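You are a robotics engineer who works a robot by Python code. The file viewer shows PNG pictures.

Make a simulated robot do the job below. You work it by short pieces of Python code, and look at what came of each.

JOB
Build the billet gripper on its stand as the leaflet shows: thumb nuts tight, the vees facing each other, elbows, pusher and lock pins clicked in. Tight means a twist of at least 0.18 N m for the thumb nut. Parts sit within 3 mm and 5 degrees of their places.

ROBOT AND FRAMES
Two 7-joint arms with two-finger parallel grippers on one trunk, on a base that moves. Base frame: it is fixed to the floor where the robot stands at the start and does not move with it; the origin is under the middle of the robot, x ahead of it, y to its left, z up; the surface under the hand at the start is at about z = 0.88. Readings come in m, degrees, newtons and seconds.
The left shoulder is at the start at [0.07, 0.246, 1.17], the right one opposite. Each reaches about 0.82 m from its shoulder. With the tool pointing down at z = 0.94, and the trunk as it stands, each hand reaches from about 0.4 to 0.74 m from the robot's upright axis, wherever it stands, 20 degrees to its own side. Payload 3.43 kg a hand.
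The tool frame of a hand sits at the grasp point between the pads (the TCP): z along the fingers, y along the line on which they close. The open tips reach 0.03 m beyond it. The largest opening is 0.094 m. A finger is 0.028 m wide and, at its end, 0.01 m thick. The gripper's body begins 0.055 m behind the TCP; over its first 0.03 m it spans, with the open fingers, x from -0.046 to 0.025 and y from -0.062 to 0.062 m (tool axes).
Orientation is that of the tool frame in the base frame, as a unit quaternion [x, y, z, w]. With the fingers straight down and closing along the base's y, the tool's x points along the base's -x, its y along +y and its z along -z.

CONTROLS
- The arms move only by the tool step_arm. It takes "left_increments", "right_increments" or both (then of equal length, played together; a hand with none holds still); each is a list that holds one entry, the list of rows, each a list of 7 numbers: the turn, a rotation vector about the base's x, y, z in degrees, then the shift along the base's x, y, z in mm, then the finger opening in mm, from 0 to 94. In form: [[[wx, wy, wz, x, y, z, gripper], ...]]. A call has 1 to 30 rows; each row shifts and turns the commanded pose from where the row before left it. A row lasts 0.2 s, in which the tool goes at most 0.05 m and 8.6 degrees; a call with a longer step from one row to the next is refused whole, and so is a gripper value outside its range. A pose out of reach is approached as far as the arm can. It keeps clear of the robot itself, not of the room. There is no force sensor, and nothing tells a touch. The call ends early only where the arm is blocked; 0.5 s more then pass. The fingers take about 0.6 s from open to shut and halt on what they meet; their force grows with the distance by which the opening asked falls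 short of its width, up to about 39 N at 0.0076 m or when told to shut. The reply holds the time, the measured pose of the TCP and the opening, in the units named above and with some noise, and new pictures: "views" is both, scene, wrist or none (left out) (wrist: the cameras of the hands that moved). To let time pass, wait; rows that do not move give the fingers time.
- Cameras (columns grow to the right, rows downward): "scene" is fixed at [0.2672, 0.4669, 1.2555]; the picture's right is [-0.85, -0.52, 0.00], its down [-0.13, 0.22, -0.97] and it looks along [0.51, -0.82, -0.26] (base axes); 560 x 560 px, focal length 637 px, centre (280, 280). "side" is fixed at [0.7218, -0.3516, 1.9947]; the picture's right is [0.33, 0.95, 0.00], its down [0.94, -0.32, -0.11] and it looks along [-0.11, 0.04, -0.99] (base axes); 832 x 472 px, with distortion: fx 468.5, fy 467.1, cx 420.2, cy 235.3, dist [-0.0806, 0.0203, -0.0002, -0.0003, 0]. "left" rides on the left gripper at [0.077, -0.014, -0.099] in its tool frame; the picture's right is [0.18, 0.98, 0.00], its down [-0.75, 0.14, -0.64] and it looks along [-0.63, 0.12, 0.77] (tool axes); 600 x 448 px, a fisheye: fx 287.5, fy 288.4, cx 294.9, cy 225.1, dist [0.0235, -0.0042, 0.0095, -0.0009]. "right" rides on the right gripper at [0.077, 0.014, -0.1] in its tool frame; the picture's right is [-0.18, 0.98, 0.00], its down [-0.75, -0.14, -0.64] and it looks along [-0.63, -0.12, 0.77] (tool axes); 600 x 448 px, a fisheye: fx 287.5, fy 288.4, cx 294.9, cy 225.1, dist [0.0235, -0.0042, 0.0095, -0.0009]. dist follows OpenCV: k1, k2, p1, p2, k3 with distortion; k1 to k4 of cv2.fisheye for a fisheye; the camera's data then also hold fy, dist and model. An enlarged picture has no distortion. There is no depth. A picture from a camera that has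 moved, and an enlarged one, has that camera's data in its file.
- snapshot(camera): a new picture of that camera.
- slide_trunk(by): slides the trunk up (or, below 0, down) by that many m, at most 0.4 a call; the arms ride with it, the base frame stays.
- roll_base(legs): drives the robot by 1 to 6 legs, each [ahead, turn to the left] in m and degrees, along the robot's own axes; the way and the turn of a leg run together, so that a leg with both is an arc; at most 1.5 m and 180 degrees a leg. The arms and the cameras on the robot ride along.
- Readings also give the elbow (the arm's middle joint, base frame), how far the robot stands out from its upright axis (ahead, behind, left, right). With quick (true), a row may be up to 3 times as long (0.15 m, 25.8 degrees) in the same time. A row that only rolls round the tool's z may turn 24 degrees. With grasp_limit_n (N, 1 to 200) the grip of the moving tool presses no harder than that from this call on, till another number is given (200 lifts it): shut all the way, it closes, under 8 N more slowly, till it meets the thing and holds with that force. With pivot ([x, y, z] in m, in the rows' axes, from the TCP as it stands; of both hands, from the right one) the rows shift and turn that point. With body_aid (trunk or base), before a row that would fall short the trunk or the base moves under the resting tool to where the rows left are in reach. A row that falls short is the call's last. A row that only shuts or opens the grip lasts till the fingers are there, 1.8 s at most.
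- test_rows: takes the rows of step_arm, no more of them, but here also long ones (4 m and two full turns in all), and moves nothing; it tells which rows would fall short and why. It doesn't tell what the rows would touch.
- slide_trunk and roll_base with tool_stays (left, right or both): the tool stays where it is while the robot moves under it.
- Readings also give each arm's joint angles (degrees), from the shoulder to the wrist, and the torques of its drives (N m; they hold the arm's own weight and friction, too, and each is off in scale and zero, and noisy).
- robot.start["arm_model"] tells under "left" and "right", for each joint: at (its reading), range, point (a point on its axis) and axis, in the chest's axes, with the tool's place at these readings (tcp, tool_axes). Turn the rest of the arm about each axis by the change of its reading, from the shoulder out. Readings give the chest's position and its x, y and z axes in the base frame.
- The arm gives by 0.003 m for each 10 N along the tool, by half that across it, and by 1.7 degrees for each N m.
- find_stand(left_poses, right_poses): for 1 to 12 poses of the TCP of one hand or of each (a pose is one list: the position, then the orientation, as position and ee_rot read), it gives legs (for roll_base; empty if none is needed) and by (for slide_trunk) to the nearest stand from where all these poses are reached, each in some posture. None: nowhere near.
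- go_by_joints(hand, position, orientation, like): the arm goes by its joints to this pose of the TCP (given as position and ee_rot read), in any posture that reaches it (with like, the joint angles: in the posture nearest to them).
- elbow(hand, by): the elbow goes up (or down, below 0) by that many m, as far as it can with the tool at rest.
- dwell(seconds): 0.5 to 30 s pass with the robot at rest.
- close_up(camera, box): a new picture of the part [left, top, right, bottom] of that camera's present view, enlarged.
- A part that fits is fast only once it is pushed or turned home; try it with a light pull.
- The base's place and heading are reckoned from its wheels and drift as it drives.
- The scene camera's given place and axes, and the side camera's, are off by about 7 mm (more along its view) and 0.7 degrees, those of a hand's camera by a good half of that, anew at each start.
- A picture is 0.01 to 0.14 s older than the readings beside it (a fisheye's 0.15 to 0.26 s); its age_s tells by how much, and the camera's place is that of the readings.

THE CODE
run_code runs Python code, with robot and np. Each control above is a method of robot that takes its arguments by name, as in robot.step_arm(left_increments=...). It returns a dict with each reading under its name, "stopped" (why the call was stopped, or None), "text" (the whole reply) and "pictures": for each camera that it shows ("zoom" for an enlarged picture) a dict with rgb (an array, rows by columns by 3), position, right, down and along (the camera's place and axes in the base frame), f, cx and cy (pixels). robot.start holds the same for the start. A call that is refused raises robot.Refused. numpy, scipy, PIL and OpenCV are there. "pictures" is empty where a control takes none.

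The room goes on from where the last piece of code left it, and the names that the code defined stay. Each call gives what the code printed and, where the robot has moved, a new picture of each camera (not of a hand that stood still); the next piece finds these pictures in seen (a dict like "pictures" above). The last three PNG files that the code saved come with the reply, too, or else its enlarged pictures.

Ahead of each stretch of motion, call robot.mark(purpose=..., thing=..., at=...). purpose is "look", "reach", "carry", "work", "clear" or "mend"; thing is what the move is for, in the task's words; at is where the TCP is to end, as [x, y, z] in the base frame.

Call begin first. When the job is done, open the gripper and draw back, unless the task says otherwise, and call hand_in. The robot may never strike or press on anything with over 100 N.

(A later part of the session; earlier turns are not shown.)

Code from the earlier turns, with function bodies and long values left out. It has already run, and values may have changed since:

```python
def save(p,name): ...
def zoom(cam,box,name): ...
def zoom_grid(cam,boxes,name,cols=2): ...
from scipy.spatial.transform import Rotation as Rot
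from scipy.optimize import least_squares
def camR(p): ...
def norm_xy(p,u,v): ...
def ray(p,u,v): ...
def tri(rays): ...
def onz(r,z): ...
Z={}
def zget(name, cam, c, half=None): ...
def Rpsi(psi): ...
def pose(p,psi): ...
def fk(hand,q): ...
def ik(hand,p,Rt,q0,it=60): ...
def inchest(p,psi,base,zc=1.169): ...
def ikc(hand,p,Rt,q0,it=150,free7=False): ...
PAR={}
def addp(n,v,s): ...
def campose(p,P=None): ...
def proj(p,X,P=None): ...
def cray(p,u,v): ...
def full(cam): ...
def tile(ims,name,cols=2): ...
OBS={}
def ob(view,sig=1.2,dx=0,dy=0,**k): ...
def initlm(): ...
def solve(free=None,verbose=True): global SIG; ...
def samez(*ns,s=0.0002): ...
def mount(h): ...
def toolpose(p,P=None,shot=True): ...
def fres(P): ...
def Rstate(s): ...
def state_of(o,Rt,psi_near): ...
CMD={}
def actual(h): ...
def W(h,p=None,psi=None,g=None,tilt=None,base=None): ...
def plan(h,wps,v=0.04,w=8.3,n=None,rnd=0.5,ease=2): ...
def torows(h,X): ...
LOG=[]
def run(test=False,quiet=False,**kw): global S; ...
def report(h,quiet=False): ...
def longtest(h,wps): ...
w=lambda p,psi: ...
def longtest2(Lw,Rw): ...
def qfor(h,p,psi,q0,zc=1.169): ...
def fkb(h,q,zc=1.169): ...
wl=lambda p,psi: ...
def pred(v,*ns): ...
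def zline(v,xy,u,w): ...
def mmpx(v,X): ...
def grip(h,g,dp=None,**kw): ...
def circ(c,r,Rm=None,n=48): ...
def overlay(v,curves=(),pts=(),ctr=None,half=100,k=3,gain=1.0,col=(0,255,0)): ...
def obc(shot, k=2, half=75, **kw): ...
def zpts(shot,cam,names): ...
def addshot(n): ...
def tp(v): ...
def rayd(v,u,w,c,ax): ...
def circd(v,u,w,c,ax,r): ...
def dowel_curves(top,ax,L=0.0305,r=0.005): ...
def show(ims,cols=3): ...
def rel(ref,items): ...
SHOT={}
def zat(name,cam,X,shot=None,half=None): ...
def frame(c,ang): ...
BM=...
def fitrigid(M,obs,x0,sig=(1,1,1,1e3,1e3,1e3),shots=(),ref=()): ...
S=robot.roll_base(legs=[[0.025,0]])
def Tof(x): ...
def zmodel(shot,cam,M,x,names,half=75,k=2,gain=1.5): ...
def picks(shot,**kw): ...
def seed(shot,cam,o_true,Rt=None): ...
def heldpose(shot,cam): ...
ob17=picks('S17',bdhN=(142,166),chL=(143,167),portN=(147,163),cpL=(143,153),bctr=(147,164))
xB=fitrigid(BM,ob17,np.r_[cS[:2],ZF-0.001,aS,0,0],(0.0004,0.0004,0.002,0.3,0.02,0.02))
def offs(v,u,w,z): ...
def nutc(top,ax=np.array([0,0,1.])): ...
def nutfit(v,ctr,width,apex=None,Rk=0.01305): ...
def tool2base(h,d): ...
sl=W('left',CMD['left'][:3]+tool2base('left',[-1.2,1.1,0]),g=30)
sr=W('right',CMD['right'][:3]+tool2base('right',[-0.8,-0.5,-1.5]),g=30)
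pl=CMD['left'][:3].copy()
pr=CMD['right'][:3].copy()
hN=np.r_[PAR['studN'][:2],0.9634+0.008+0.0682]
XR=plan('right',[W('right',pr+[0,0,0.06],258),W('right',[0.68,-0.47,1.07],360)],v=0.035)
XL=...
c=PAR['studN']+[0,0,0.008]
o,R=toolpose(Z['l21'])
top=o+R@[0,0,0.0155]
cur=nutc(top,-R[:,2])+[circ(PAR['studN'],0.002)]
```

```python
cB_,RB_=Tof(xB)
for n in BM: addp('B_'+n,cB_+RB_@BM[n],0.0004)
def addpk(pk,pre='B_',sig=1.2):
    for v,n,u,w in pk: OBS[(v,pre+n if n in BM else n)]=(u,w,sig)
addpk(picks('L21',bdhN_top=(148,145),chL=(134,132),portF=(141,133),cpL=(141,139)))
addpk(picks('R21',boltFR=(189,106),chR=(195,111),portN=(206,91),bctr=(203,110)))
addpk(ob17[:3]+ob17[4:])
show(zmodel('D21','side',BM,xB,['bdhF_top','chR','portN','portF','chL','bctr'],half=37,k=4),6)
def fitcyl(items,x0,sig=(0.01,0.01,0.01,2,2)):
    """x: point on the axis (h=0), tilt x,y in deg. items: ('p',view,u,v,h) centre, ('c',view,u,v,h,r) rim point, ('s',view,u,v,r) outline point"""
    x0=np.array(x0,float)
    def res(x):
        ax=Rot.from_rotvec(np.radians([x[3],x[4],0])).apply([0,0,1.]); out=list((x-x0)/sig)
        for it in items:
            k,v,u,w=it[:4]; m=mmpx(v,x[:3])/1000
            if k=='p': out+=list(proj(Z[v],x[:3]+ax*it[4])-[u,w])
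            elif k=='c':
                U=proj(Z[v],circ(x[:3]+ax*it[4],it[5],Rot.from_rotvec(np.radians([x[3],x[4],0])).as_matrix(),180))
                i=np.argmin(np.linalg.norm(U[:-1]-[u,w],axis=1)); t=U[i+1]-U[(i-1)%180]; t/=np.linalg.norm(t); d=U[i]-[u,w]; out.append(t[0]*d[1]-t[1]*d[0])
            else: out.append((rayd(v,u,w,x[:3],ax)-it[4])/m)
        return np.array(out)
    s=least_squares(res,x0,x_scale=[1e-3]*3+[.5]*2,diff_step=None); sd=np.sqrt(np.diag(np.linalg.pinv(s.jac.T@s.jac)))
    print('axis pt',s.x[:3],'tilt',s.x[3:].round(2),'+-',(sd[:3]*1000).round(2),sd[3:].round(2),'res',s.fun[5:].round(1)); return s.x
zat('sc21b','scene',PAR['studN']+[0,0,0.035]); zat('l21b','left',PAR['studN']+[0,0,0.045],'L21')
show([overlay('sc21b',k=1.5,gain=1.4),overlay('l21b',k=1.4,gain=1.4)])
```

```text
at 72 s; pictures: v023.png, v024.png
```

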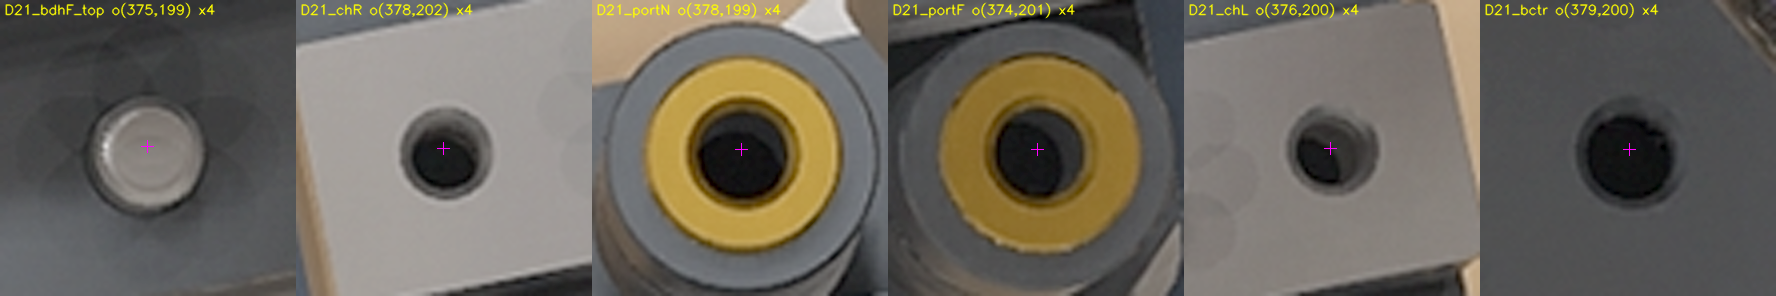

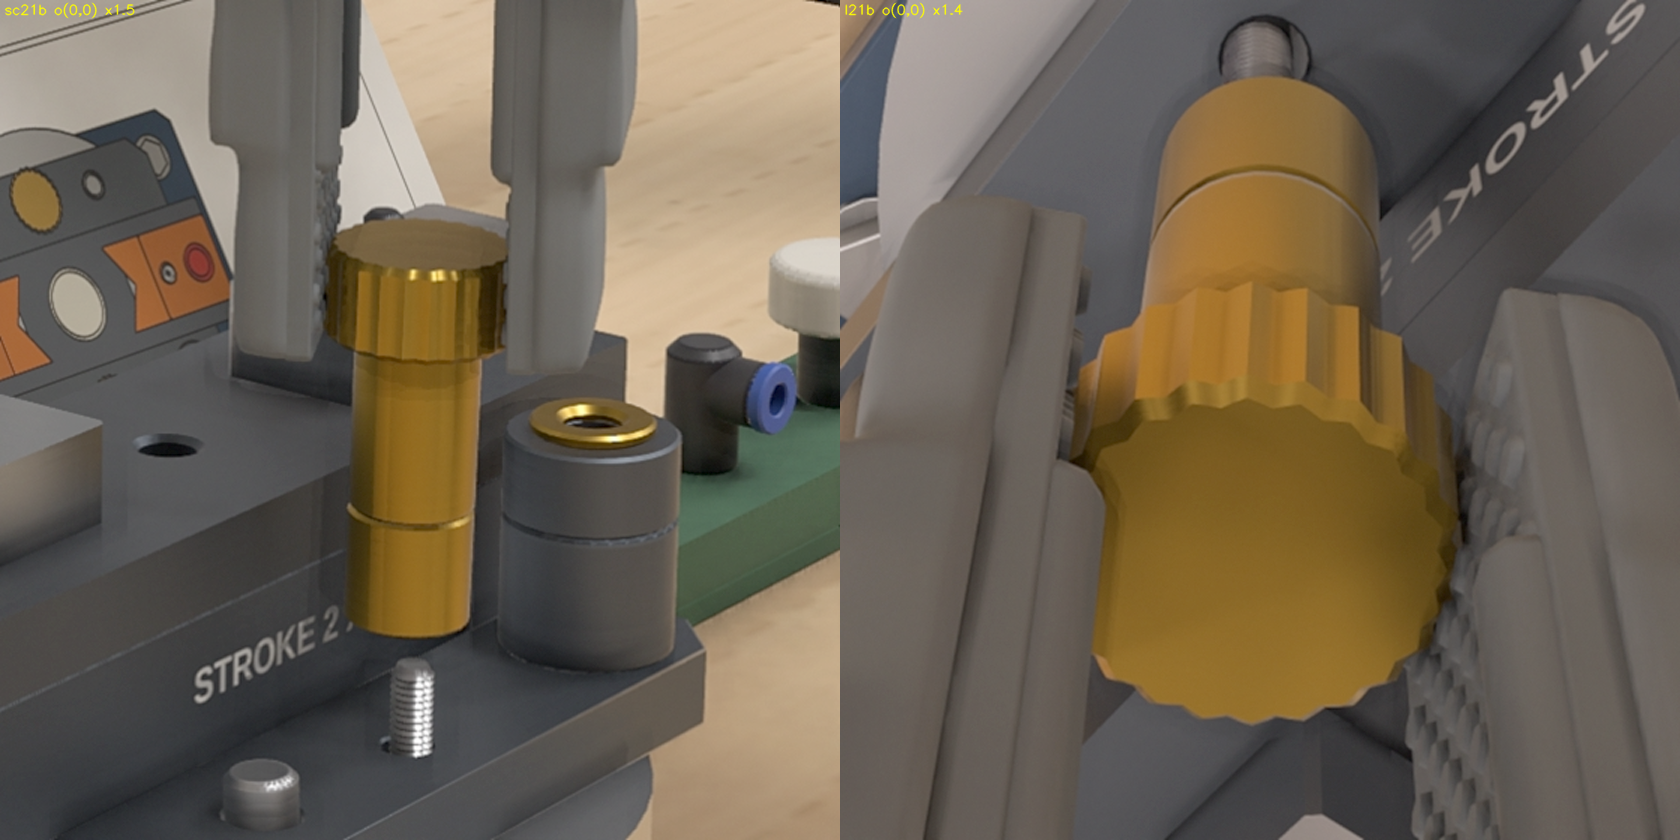

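```python
addpk(picks('D21',bdhF_top=(148,153),chR=(150,153),portN=(152,155),portF=(152,154),chL=(149,152),bctr=(149,153)))
OBS[('l21b','B_bshN')]=(425/1.4,59/1.4,1.5)
solve(free=['L21','R21']+['B_'+n for n in BM],verbose=False)
o,R=tp('l21'); print('true-cmd',((o-CMD['left'][:3])*1000).round(1))
for L in (0.052,0.053,0.054): print(L,proj(Z['sc_nutA'],circ(PAR['nutA']-[0,0,L],0.0085))[:,1].max())
LN=0.053
a=1/1.5;b=1/1.4
it=[('p','sc21b',421*a,245*a,LN),('c','sc21b',408*a,638*a,0,0.0085),('s','sc21b',345*a,610*a,0.0085),('s','sc21b',470*a,612*a,0.0085),('s','sc21b',353*a,380*a,0.0085),('s','sc21b',481*a,382*a,0.0085),
('p','l21b',416*b,566*b,LN),('c','l21b',426*b,77*b,0,0.0085),('s','l21b',318*b,170*b,0.0085),('s','l21b',306*b,280*b,0.0085),('s','l21b',538*b,180*b,0.0085),('s','l21b',541*b,290*b,0.0085)]
xn=fitcyl(it,np.r_[PAR['studN']+[0,0,0.007],0,0]); print('nut bottom - stud tip',((xn[:3]-PAR['studN'])*1000).round(1),'in tool',(R.T@(xn[:3]-o)*1000).round(1))
```

```text
l21 tool [ 0.592  -0.2093  1.0415] [289.98   0.06   0.13] vs camera reading mm [-0.2  0.7  0.9]
true-cmd [0.4 0.  1.9]
0.052 455.7791849977167
0.053 460.9982633976932
0.054 466.21340028906604
axis pt [ 0.5932 -0.2113  0.9689] tilt [-0.07 -0.58] +- [0.09 0.13 0.19] [0.18 0.13] res [-0.1 -1.   0.5  0.3 -0.8 -0.2  0.8 -0.6 -0.2  0.4  1.5  1.2  1.8  0.2]
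nut bottom - stud tip [ 1.6 -2.   5.8] in tool [-2.5  0.6 72.6]
at 72 s; pictures: none, as the robot has not moved
```

```python
for (v,n),o_ in OBS.items():
    if Z[v].get('shot') in ('L21','R21'): print(v,n,(proj(Z[v],PAR[n])-o_[:2]).round(1))
for box in ([545,0,600,55],[560,0,600,40],[500,0,600,60]):
    p=robot.close_up(camera='right',box=box)['pictures']['zoom']; p['cam']='right'; p['shot']='R21'; p.update(SHOT['R21'])
    print(box,p['rgb'].shape,p['f'],proj(p,PAR['studN']),proj(p,xn[:3])); Z['r21_%d'%box[0]]=p
cur=nutc(xn[:3]+[0,0,0.0527])[1:]+[circ(PAR['studN'],0.002)]
show([overlay('r21_%d'%k,cur,k=1,gain=1.4) for k in (545,560,500)])
```

```text
L21_bdhN_top B_bdhN_top [-0.4 -0.3]
L21_chL B_chL [0.4 0.6]
L21_portF B_portF [-0.1  0.3]
L21_cpL B_cpL [-0.2 -0.3]
R21_boltFR boltFR [-0.3  0.5]
R21_chR B_chR [-0.  -0.5]
R21_portN B_portN [0.6 0.3]
R21_bctr B_bctr [-0.6 -0.1]
l21b B_bshN [ 0.4 -0.3]
[545, 0, 600, 55] (600, 600, 3) 488.0 [597.5767 290.0073] [619.2494 291.4041]
[560, 0, 600, 40] (600, 600, 3) 564.5 [597.1799 335.5491] [622.2501 337.1649]
[500, 0, 600, 60] (600, 600, 3) 440.4 [597.6169 261.8768] [617.1756 263.1374]
at 72 s; pictures: v025.png
```

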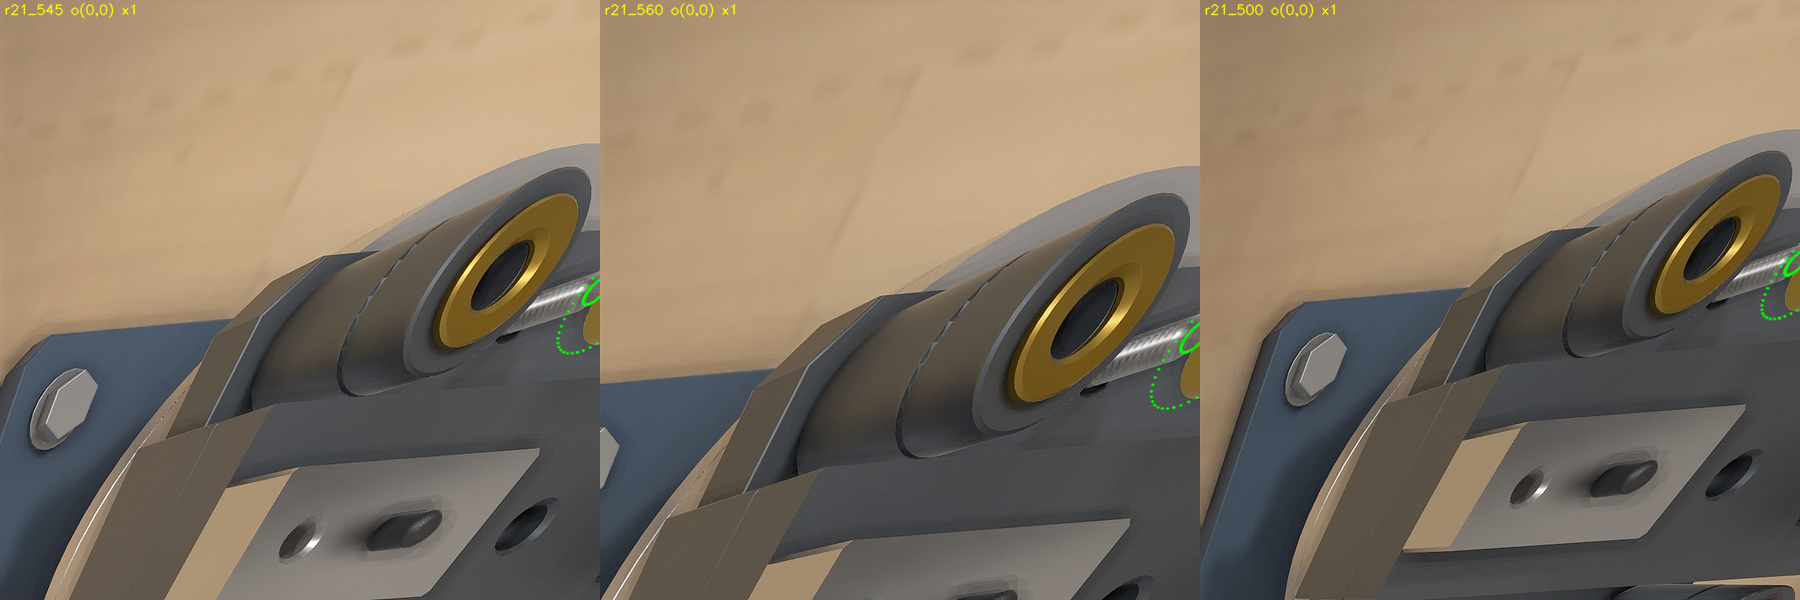

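```python
show([overlay('r21_560',cur,ctr=(540,350),half=60,k=5,gain=1.4)])
it2=it+[('c','r21_560',580,380,0,0.0085),('c','r21_560',586,394,0,0.0085),('c','r21_560',590,355,0,0.0085)]
xn=fitcyl(it2,np.r_[PAR['studN']+[0,0,0.007],0,0]); print('nut bottom - stud tip',((xn[:3]-PAR['studN'])*1000).round(1),'in tool',(R.T@(xn[:3]-o)*1000).round(1))
xn2=fitcyl(it2[:6]+it2[12:],np.r_[PAR['studN']+[0,0,0.007],0,0],(0.01,0.01,0.01,0.5,0.5)); print('scene+right only',((xn2[:3]-PAR['studN'])*1000).round(1),'in tool',(R.T@(xn2[:3]-o)*1000).round(1))
show([overlay('l21b',nutc(xn2[:3]+[0,0,0.0527]),k=1,gain=1.4),overlay('sc21b',nutc(xn2[:3]+[0,0,0.0527]),k=1,gain=1.4)])
```

```text
axis pt [ 0.5926 -0.2102  0.9709] tilt [-0.36 -0.69] +- [0.06 0.09 0.08] [0.17 0.13] res [ 0.5 -8.2 -6.3  0.7 -1.3  0.1  0.3 -0.2 -2.   4.6  0.2 -0.1  0.6 -1.2  1.5  1.8  2.7]
nut bottom - stud tip [ 1.  -0.9  7.8] in tool [-1.1  0.3 70.6]
axis pt [ 0.5923 -0.2089  0.9699] tilt [-0.24 -0.94] +- [0.1  0.18 0.12] [0.43 0.26] res [ 0.1 -1.5  0.7 -0.8 -0.  -0.6  0.9 -0.3 -1.1  2.1]
scene+right only [0.6 0.4 6.8] in tool [ 0.2  0.5 71.6]
at 72 s; pictures: v026.png, v027.png
```

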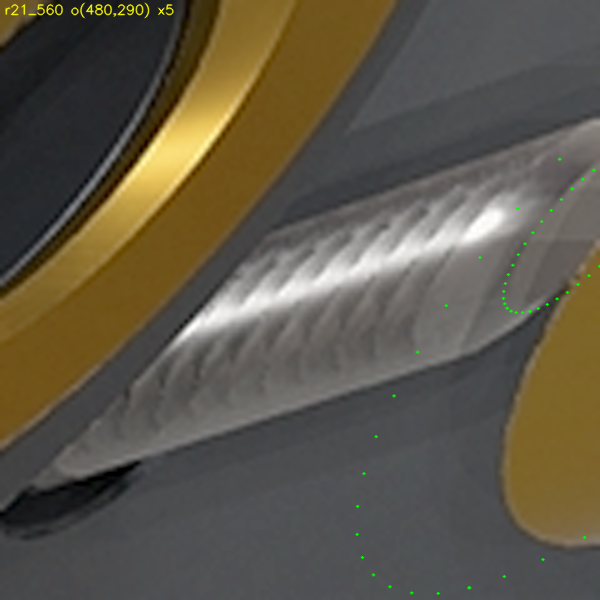

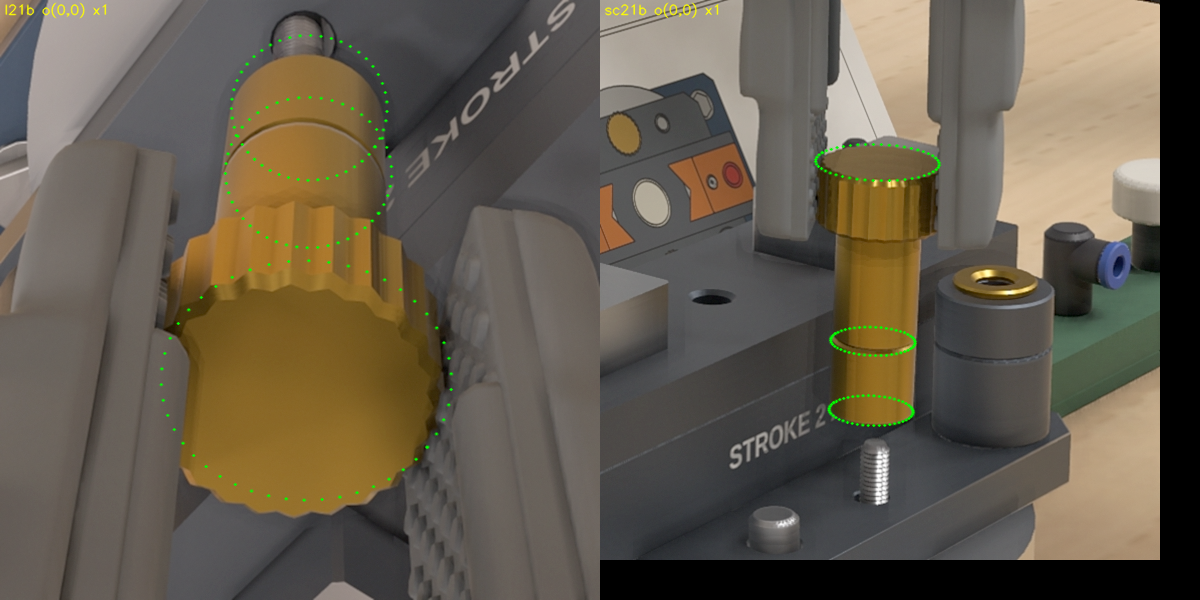

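```python
p0=CMD['left'][:3]+[-0.001,0.001,0]
run(left=plan('left',[W('left',p0+[0,0,-0.003]),W('left',p0+[0,0,-0.011])],v=0.004))
def scnut(name,stud,guess):
    zat(name,'scene',np.r_[stud[:2],guess+0.022])
    cur=[circ(np.r_[stud[:2],guess],0.0085),circ(np.r_[stud[:2],guess+0.0527],0.0123)]
    return overlay(name,cur,k=1.5,gain=1.4)
show([scnut('sc22',PAR['studN'],0.959)])
```

```text
left t 72.9 act [ 0.592  -0.2077  1.0288] [290.07  -0.04   0.08] act-cmd mm [1.4 0.6 0.2] [ 0.07 -0.04  0.08] read-act [-0.1 -0.5 -0.4] gap 0.0239 
   q [110.8, 44.6, 77.3, 121.0, 72.3, 101.6, 153.0] tau [12.1, -0.36, 8.75, -2.42, -0.19, 0.01, -0.08] trunk [-0.749, 0.091]
at 73 s; pictures: scene, left, side, v028.png
```

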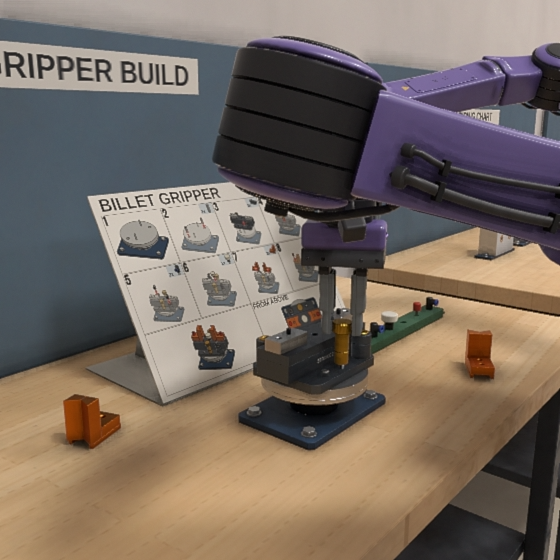

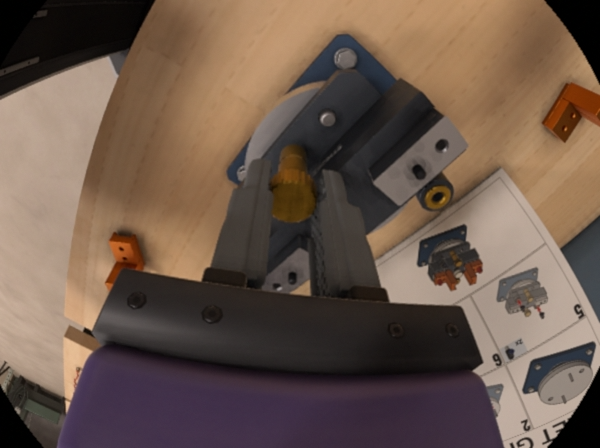

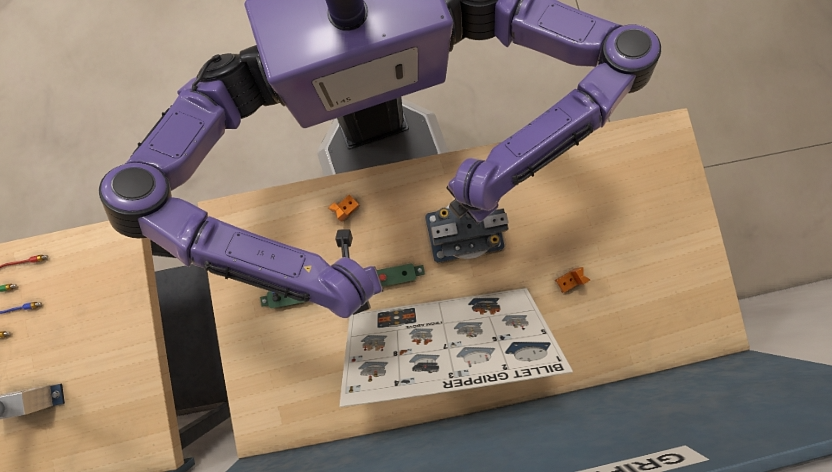

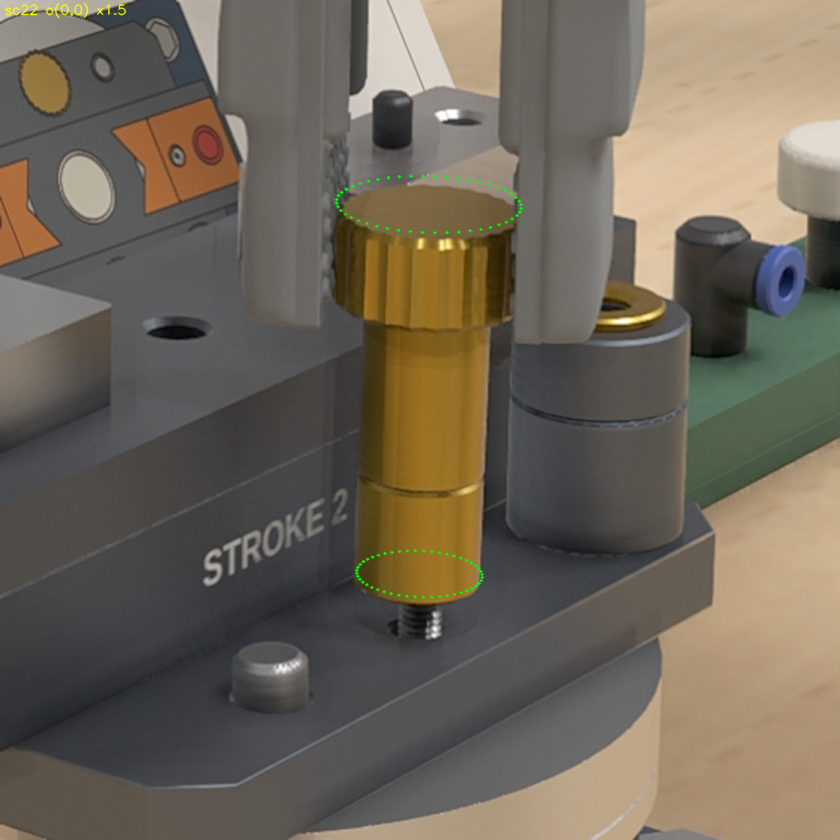

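```python
p0=CMD['left'][:3].copy()
robot.mark(purpose='work',thing='thumb nut on the near stud',at=list(map(float,p0+[0,0,-0.007])))
run(left=plan('left',[W('left',p0+[0,0,-0.0055])],v=0.003))
show([scnut('sc23',PAR['studN'],0.9525)]); print(S['text'])
```

```text
left t 73.9 act [ 0.591  -0.2088  1.0265] [290.07  -0.03   0.18] act-cmd mm [ 0.4 -0.5  3.4] [ 0.07 -0.03  0.18] read-act [1.  0.7 0.2] gap 0.0239 
   q [110.5, 44.3, 77.1, 120.7, 72.2, 101.4, 153.1] tau [10.52, -0.71, 7.34, -2.17, -0.1, -0.26, -0.16] trunk [-0.749, 0.091]
clock: 73.9
left_position: [0.592, -0.2081, 1.0267]
left_ee_rot: [0.574, 0.819, -0.002, -0.002]
left_finger_gap: 0.0239
left_joint angles: [110.5, 44.3, 77.1, 120.7, 72.2, 101.4, 153.1]
left_joint torques: [10.52, -0.71, 7.34, -2.17, -0.1, -0.26, -0.16]
left_elbow: [0.476, 0.106, 1.2465]
right_position: [0.6816, -0.472, 1.0698]
right_ee_rot: [0.001, 1.0, -0.002, -0.002]
right_finger_gap: 0.024
right_joint angles: [128.8, 35.6, 57.1, 100.5, 91.3, 93.7, -155.8]
right_joint torques: [22.04, -0.9, 5.49, -3.49, 0.05, -0.06, 0.06]
right_elbow: [0.4572, -0.7164, 1.3168]
left joints allow a turn about the tool's z of: [320.0, -20.0]
trunk travel left (down, up): [-0.749, 0.091]
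robot x, y, heading: [0.1874, -0.321, -0.6]
stands out: [0.551, 0.272, 0.497, 0.472]
chest position: [0.1877, -0.321, 1.1705]
chest axes: [[1.0, -0.0065, 0.0], [0.0065, 1.0, -0.0002], [0.0, 0.0002, 1.0]]
at 74 s; pictures: scene, side, v029.png
```

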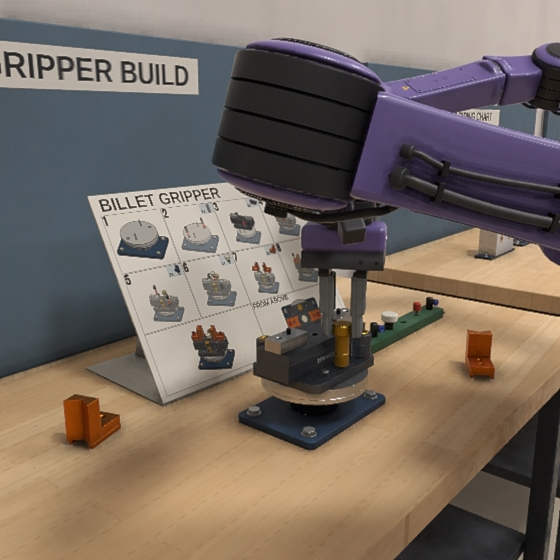

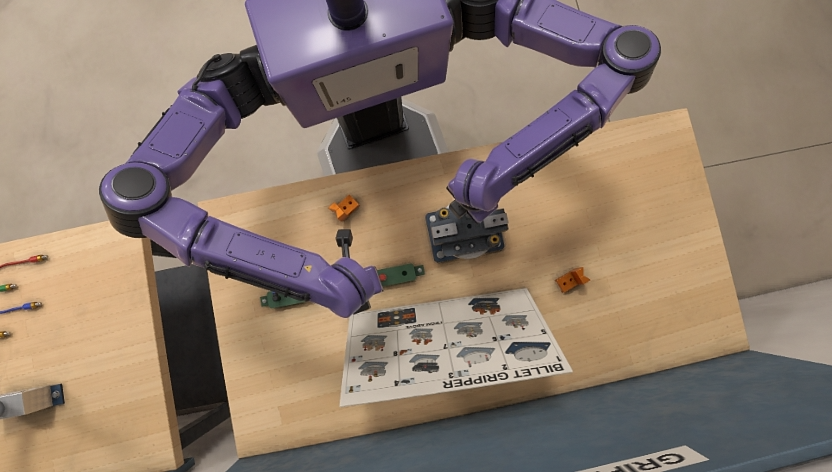

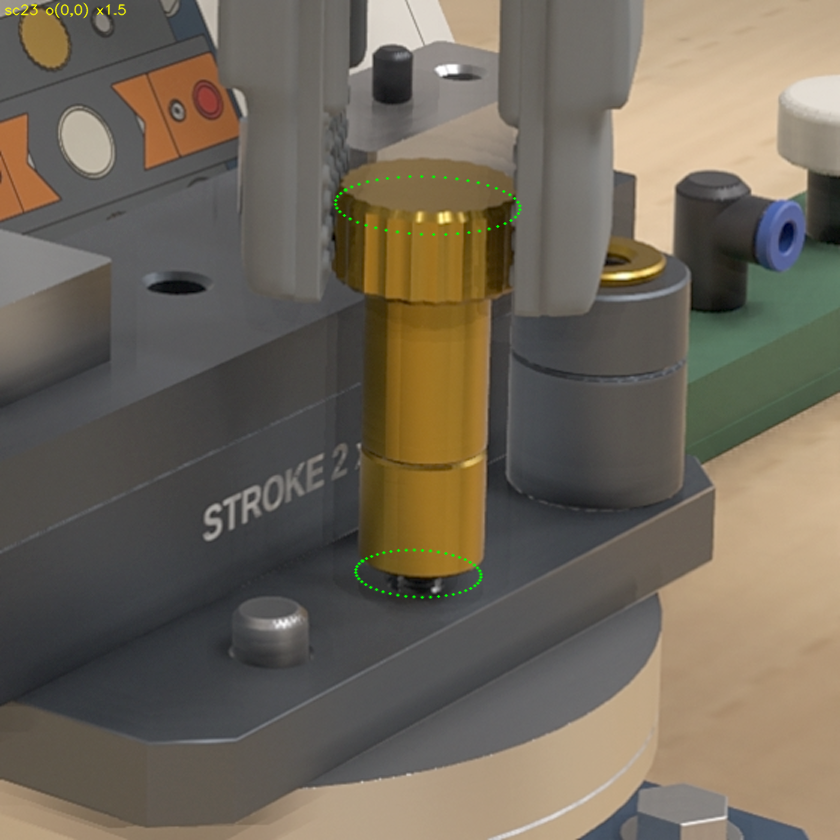

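```python
def roll(h,dpsi,piv=None,g=None,step=23.5,dz=0.0,**kw):
    global S
    n=int(np.ceil(abs(dpsi)/step))+1
    sp=np.ones(n); sp[0]=sp[-1]=0.5; d=sp/sp.sum()*dpsi
    g=CMD[h][6] if g is None else g
    rows=[[0,0,float(x),0,0,float(dz*1000*x/dpsi),float(g)] for x in d]
    if piv is not None: kw['pivot']=[float(x) for x in piv]
    S=robot.step_arm(**{h+'_increments':[rows]},**kw)
    Rz=Rot.from_euler('z',dpsi,degrees=True)
    if piv is not None: CMD[h][:3]+=np.array(piv)-Rz.apply(piv)
    CMD[h][2]+=dz; CMD[h][3]+=dpsi; CMD[h][4:6]=Rz.apply(np.r_[CMD[h][4:6],0])[:2]; CMD[h][6]=g
    if S['stopped']: print('STOPPED',S['stopped'])
    report(h)
piv=tool2base('left',[-1.2,0,0]); piv[2]=0
try:
    roll('left',-312,piv=piv)
    show([scnut('sc24',PAR['studN'],0.9545)])
except robot.Refused as e: print('refused',e)
```

```text
left t 77.4 act [ 0.5903 -0.208   1.0257] [-22.15  -0.2    0.17] act-cmd mm [0.4 1.  2.6] [-0.15 -0.2   0.17] read-act [ 0.5 -1.3 -1.4] gap 0.0239 
   q [124.3, 40.7, 63.2, 120.9, 84.8, 89.3, -156.7] tau [11.23, -1.23, 7.29, -3.07, -0.05, -0.21, -0.15] trunk [-0.749, 0.091]
at 77 s; pictures: scene, left, side, v030.png
```

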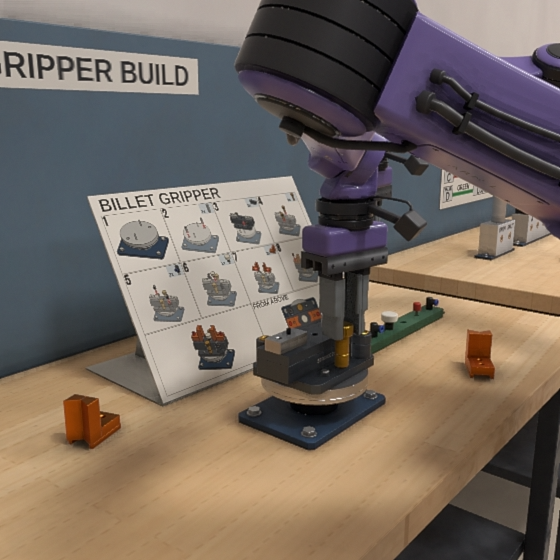

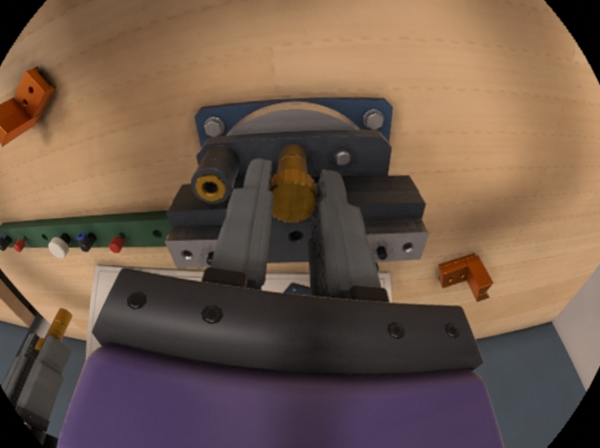

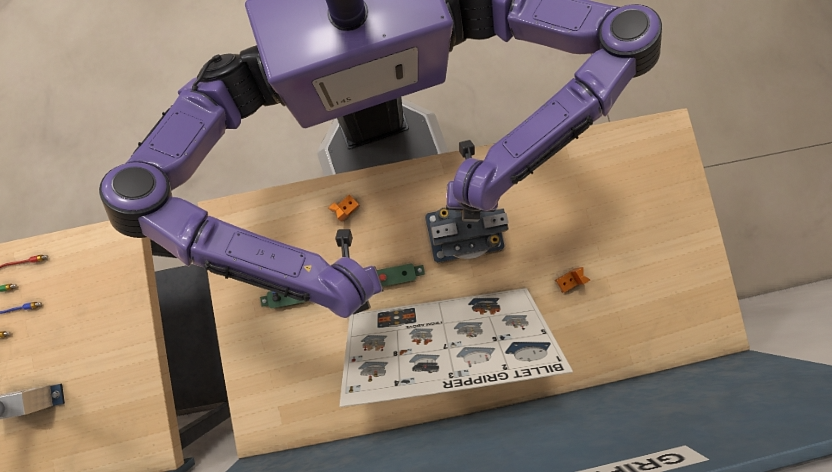

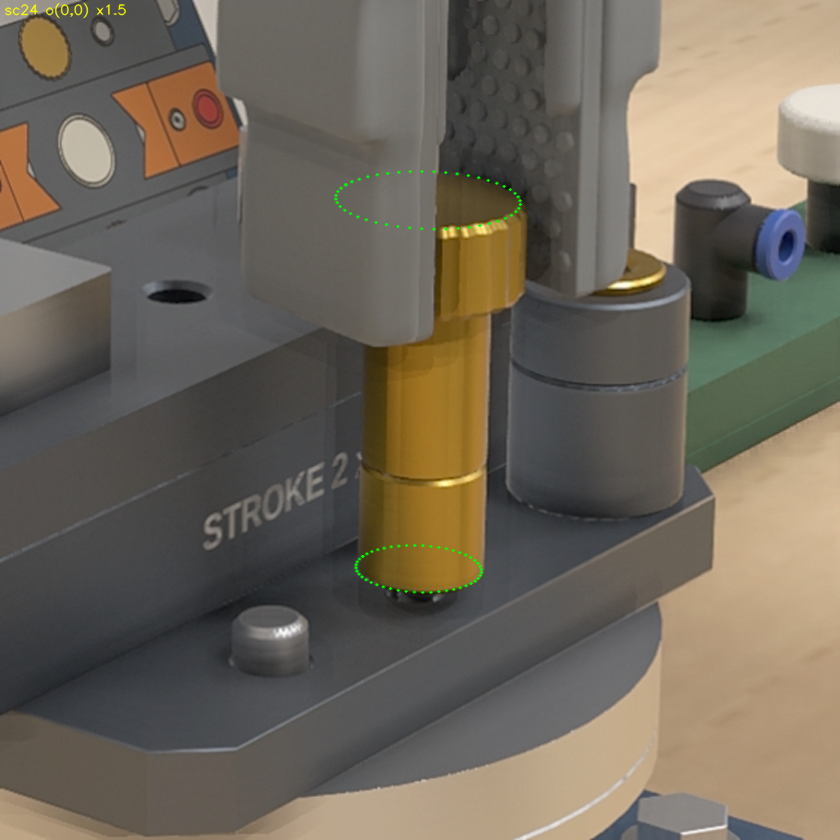

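```python
def restroke(h,ang,dp=(0,0,0),F=13,dz=0.0,fwd=None):
    s=W(h,CMD[h][:3]+dp,g=36)
    run(**{h:np.array([s] if not np.any(dp) else [W(h,g=36),s])},quiet=True)
    roll(h,ang)
    run(**{h:np.array([W(h,g=0)])},grasp_limit_n=F)
    roll(h,-(fwd or ang),dz=dz)
d=tool2base('left',[-1.2,0,0]); d[2]=0
try:
    restroke('left',312,dp=d)
except robot.Refused as e: print('refused',e)
show([scnut('sc25',PAR['studN'],0.9535)])
```

```text
left t 82.0 act [ 0.591  -0.2091  1.0253] [289.81  -0.11  -0.07] act-cmd mm [-0.   0.3  2.2] [-0.19 -0.11 -0.07] read-act [-0.8 -2.1 -2.4] gap 0.0357 
   q [110.6, 44.2, 77.0, 121.1, 72.2, 101.0, 153.5] tau [11.6, -0.51, 8.78, -2.29, -0.1, 0.04, -0.03] trunk [-0.749, 0.091]
left t 83.1 act [ 0.5912 -0.2101  1.0252] [289.99  -0.16  -0.08] act-cmd mm [ 0.2 -0.6  2.1] [-0.01 -0.16 -0.08] read-act [-0.6  0.4 -2.4] gap 0.0252 
   q [110.7, 44.3, 77.0, 121.2, 72.1, 100.9, 153.5] tau [12.41, -0.67, 8.98, -0.91, 0.67, 0.48, -0.05] trunk [-0.749, 0.091]
left t 86.7 act [ 0.5915 -0.2099  1.0227] [-21.99  -0.02   0.05] act-cmd mm [ 0.5 -0.5 -0.4] [ 0.01 -0.02  0.05] read-act [ 0.3  0.6 -1. ] gap 0.0248 
   q [123.7, 40.6, 63.5, 120.9, 84.2, 89.4, -156.4] tau [12.47, -1.38, 8.9, -3.01, 0.27, -0.03, -0.17] trunk [-0.749, 0.091]
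at 87 s; pictures: scene, side, v031.png
```

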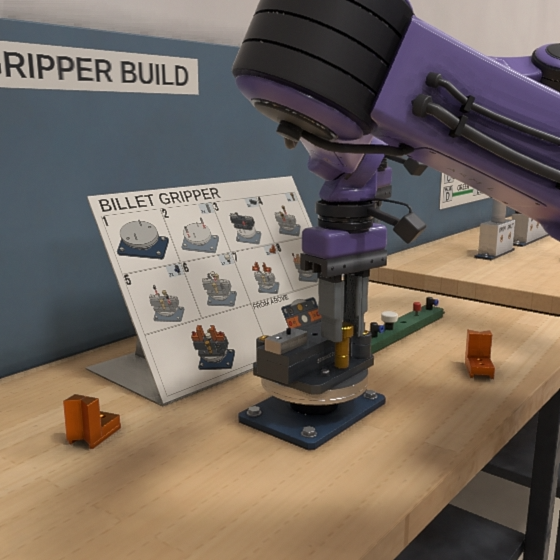

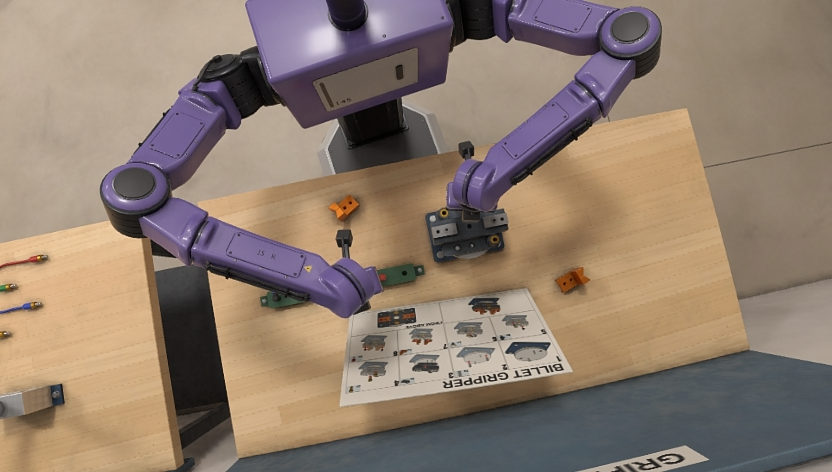

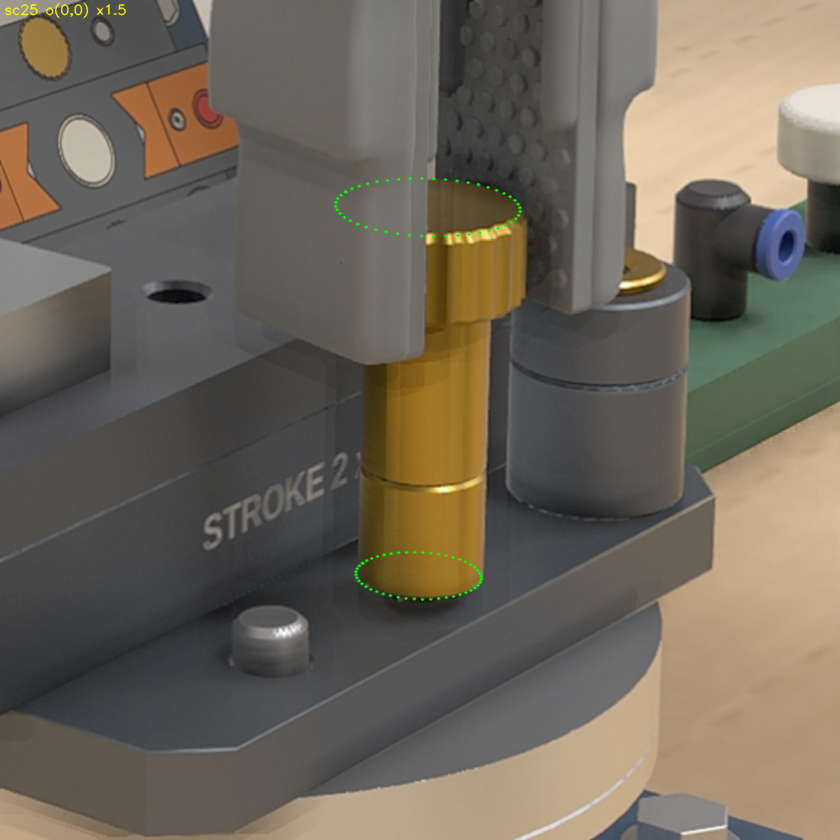

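```python
def groove(stud,name='gr'):
    p=zat(name,'scene',np.r_[stud[:2],0.975]); g=p['rgb'].astype(float).mean(2)
    zs=np.arange(0.9635,0.972,0.00005); o=campose(p)[0]; a0=np.arctan2(o[1]-stud[1],o[0]-stud[0]); A=a0+np.radians(np.linspace(-25,25,15))
    from scipy.ndimage import map_coordinates
    val=[]
    for z in zs:
        U=proj(p,np.stack([stud[0]+0.0085*np.cos(A),stud[1]+0.0085*np.sin(A),np.full(15,z)],1))
        val.append(map_coordinates(g,[U[:,1]-0.5,U[:,0]-0.5],order=1).mean())
    d=np.gradient(np.array(val)); return zs[np.argmin(d)].round(5)
print('groove',groove(PAR['studN']))
for k in range(2):
    restroke('left',312)
    print('groove',groove(PAR['studN']))
    if S['left_joint torques'][6]<-0.3: break
show([scnut('sc26',PAR['studN'],0.9515)])
```

```text
groove 0.9695
left t 90.7 act [ 0.5909 -0.2093  1.024 ] [290.01  -0.12   0.03] act-cmd mm [-0.2  0.1  0.9] [ 0.01 -0.12  0.03] read-act [-0.1 -1.3 -0.6] gap 0.0358 
   q [110.8, 44.2, 76.5, 121.1, 72.4, 100.4, 153.8] tau [11.77, -0.29, 8.73, -2.38, -0.05, 0.07, -0.08] trunk [-0.749, 0.091]
left t 91.8 act [ 0.5919 -0.2104  1.0252] [290.21  -0.16  -0.1 ] act-cmd mm [ 0.9 -1.   2.1] [ 0.21 -0.16 -0.1 ] read-act [-0.3 -0.5 -2.8] gap 0.025 
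   q [110.8, 44.1, 76.5, 121.0, 72.4, 100.4, 153.8] tau [12.62, -1.62, 9.3, -2.52, 0.23, 0.11, -0.08] trunk [-0.749, 0.091]
left t 95.6 act [ 0.5904 -0.2096  1.0223] [-22.15   0.11   0.15] act-cmd mm [-0.7 -0.2 -0.8] [-0.15  0.11  0.15] read-act [1.6 0.  0.1] gap 0.0248 
   q [124.0, 40.3, 62.8, 120.8, 84.5, 88.7, -156.4] tau [12.91, -0.7, 9.07, -4.45, -0.32, -0.13, -0.08] trunk [-0.749, 0.091]
groove 0.96865
left t 99.7 act [ 0.59   -0.2097  1.0243] [289.99  -0.14  -0.09] act-cmd mm [-1.  -0.3  1.2] [-0.01 -0.14 -0.09] read-act [ 1.2 -0.8 -0.8] gap 0.0358 
   q [112.6, 43.9, 75.3, 121.1, 73.8, 99.6, 153.9] tau [11.77, -0.54, 8.61, -2.65, -0.05, 0.03, -0.06] trunk [-0.749, 0.091]
left t 100.8 act [ 0.5911 -0.2092  1.0247] [290.05   0.    -0.04] act-cmd mm [0.1 0.2 1.6] [ 0.05  0.   -0.04] read-act [ 0.9 -2.  -0.5] gap 0.0248 
   q [112.6, 43.8, 75.3, 120.9, 73.8, 99.6, 153.9] tau [11.94, -1.51, 9.3, -2.72, 0.24, 0.04, -0.1] trunk [-0.749, 0.091]
left t 104.4 act [ 0.5925 -0.2092  1.0245] [-21.99  -0.14  -0.03] act-cmd mm [1.5 0.2 1.4] [ 0.01 -0.14 -0.03] read-act [-0.4 -1.  -2.6] gap 0.0246 
   q [123.9, 40.6, 63.3, 120.9, 84.3, 89.1, -156.3] tau [12.66, -1.36, 8.75, -3.18, 0.28, 0.03, -0.15] trunk [-0.749, 0.091]
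groove 0.9678
at 104 s; pictures: scene, side, v032.png
```

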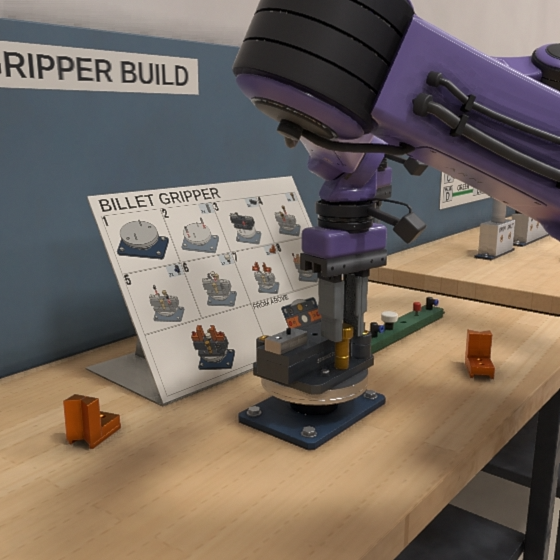

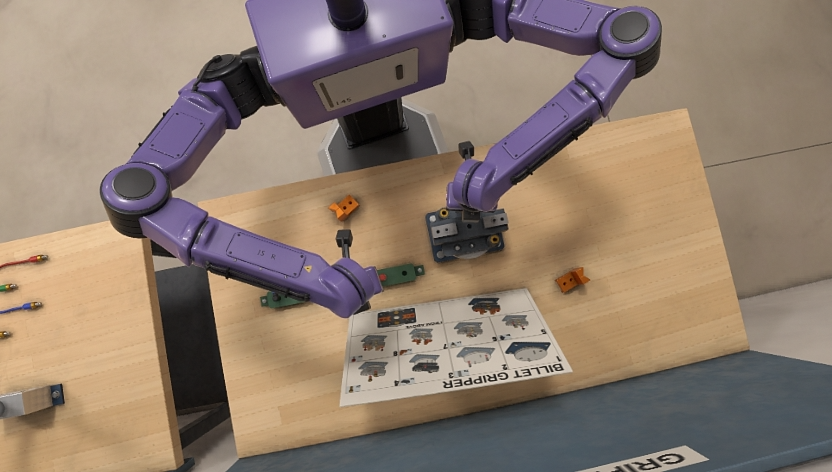

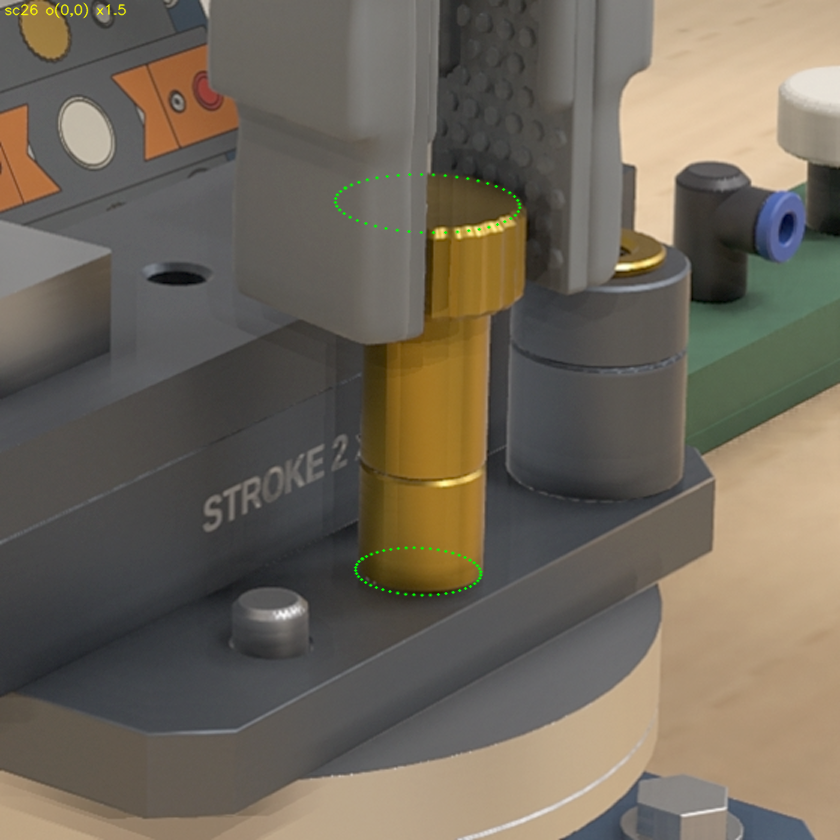

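```python
restroke('left',312,fwd=200)
print('groove',groove(PAR['studN']))
```

```text
left t 108.5 act [ 0.5913 -0.2105  1.0242] [290.09  -0.1   -0.01] act-cmd mm [ 0.3 -1.1  1.1] [ 0.09 -0.1  -0.01] read-act [-1.3  0.8 -2.5] gap 0.0365 
   q [111.3, 44.2, 76.0, 121.1, 72.7, 100.1, 153.8] tau [11.66, -1.31, 8.74, -2.53, -0.1, -0.05, -0.1] trunk [-0.749, 0.091]
left t 109.6 act [ 0.5915 -0.2101  1.0245] [290.14  -0.08   0.02] act-cmd mm [ 0.5 -0.7  1.4] [ 0.14 -0.08  0.02] read-act [-1.2  0.8 -2.6] gap 0.025 
   q [111.3, 44.2, 76.0, 121.0, 72.7, 100.1, 153.8] tau [11.55, -1.61, 8.65, -1.66, 0.26, 0.04, -0.04] trunk [-0.749, 0.091]
left t 112.2 act [ 0.5926 -0.2106  1.0243] [89.85  0.02 -0.02] act-cmd mm [ 1.6 -1.2  1.2] [-0.15  0.02 -0.02] read-act [-0.8  0.5 -0.4] gap 0.025 
   q [120.8, 41.6, 66.5, 121.1, 81.2, 91.9, -44.5] tau [12.64, -1.47, 8.7, -1.92, 0.55, 0.24, -0.24] trunk [-0.749, 0.091]
groove 0.96655
at 112 s; pictures: scene, left, side, 583_zoom.png
```

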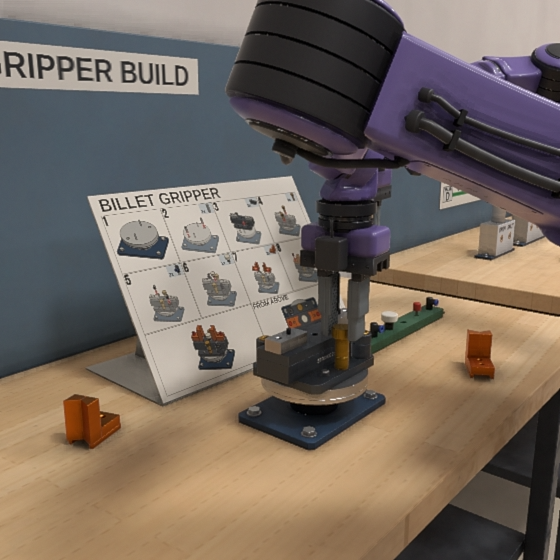

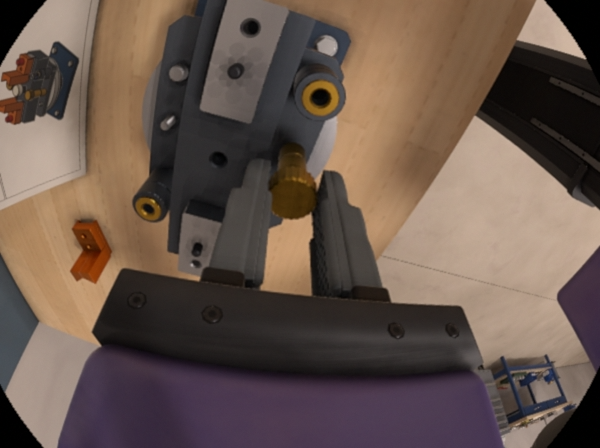

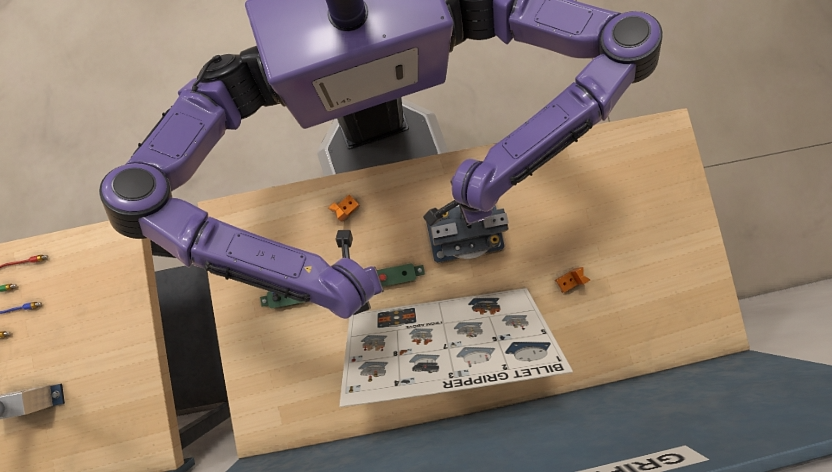

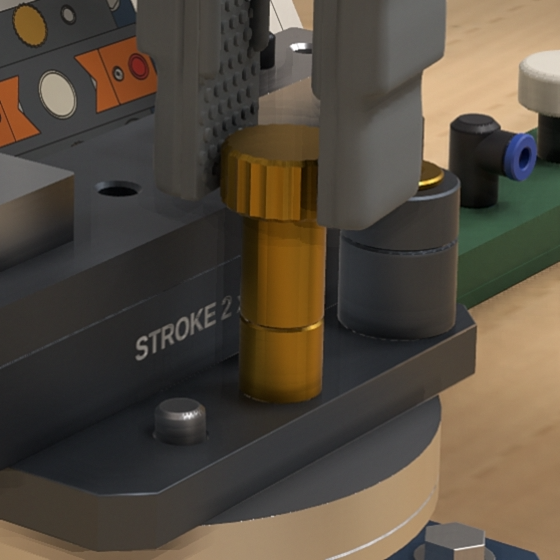

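```python
def knob(h): return robot.close_up(camera=h,box=[258,160,333,235] if h=='left' else [265,158,340,233])['pictures']['zoom']['rgb']
def br(i,g=1.6): return (255*(i/255.)**(1/g)).astype(np.uint8)
k0=knob('left'); roll('left',-22); k1=knob('left'); roll('left',-22); k2=knob('left')
show([br(k0),br(k1),br(k2)])
```

```text
left t 113.2 act [ 0.5917 -0.2104  1.0246] [68.05 -0.08 -0.16] act-cmd mm [ 0.7 -0.9  1.5] [ 0.05 -0.08 -0.16] read-act [ 0.1  0.6 -0.1] gap 0.0242 
   q [121.6, 41.5, 65.6, 121.0, 82.0, 91.1, -66.5] tau [11.42, -1.75, 8.07, -2.33, 0.32, 0.12, -0.2] trunk [-0.749, 0.091]
left t 114.6 act [ 0.5927 -0.2091  1.0234] [46.45 -0.15 -0.02] act-cmd mm [1.7 0.3 0.3] [ 0.45 -0.15 -0.02] read-act [-1.  -0.9  1.2] gap 0.0245 
   q [122.3, 41.2, 64.9, 120.9, 82.8, 90.5, -88.1] tau [12.78, -0.58, 9.3, -4.08, -0.39, -0.23, -0.28] trunk [-0.749, 0.091]
at 115 s; pictures: scene, left, side, v033.png
```

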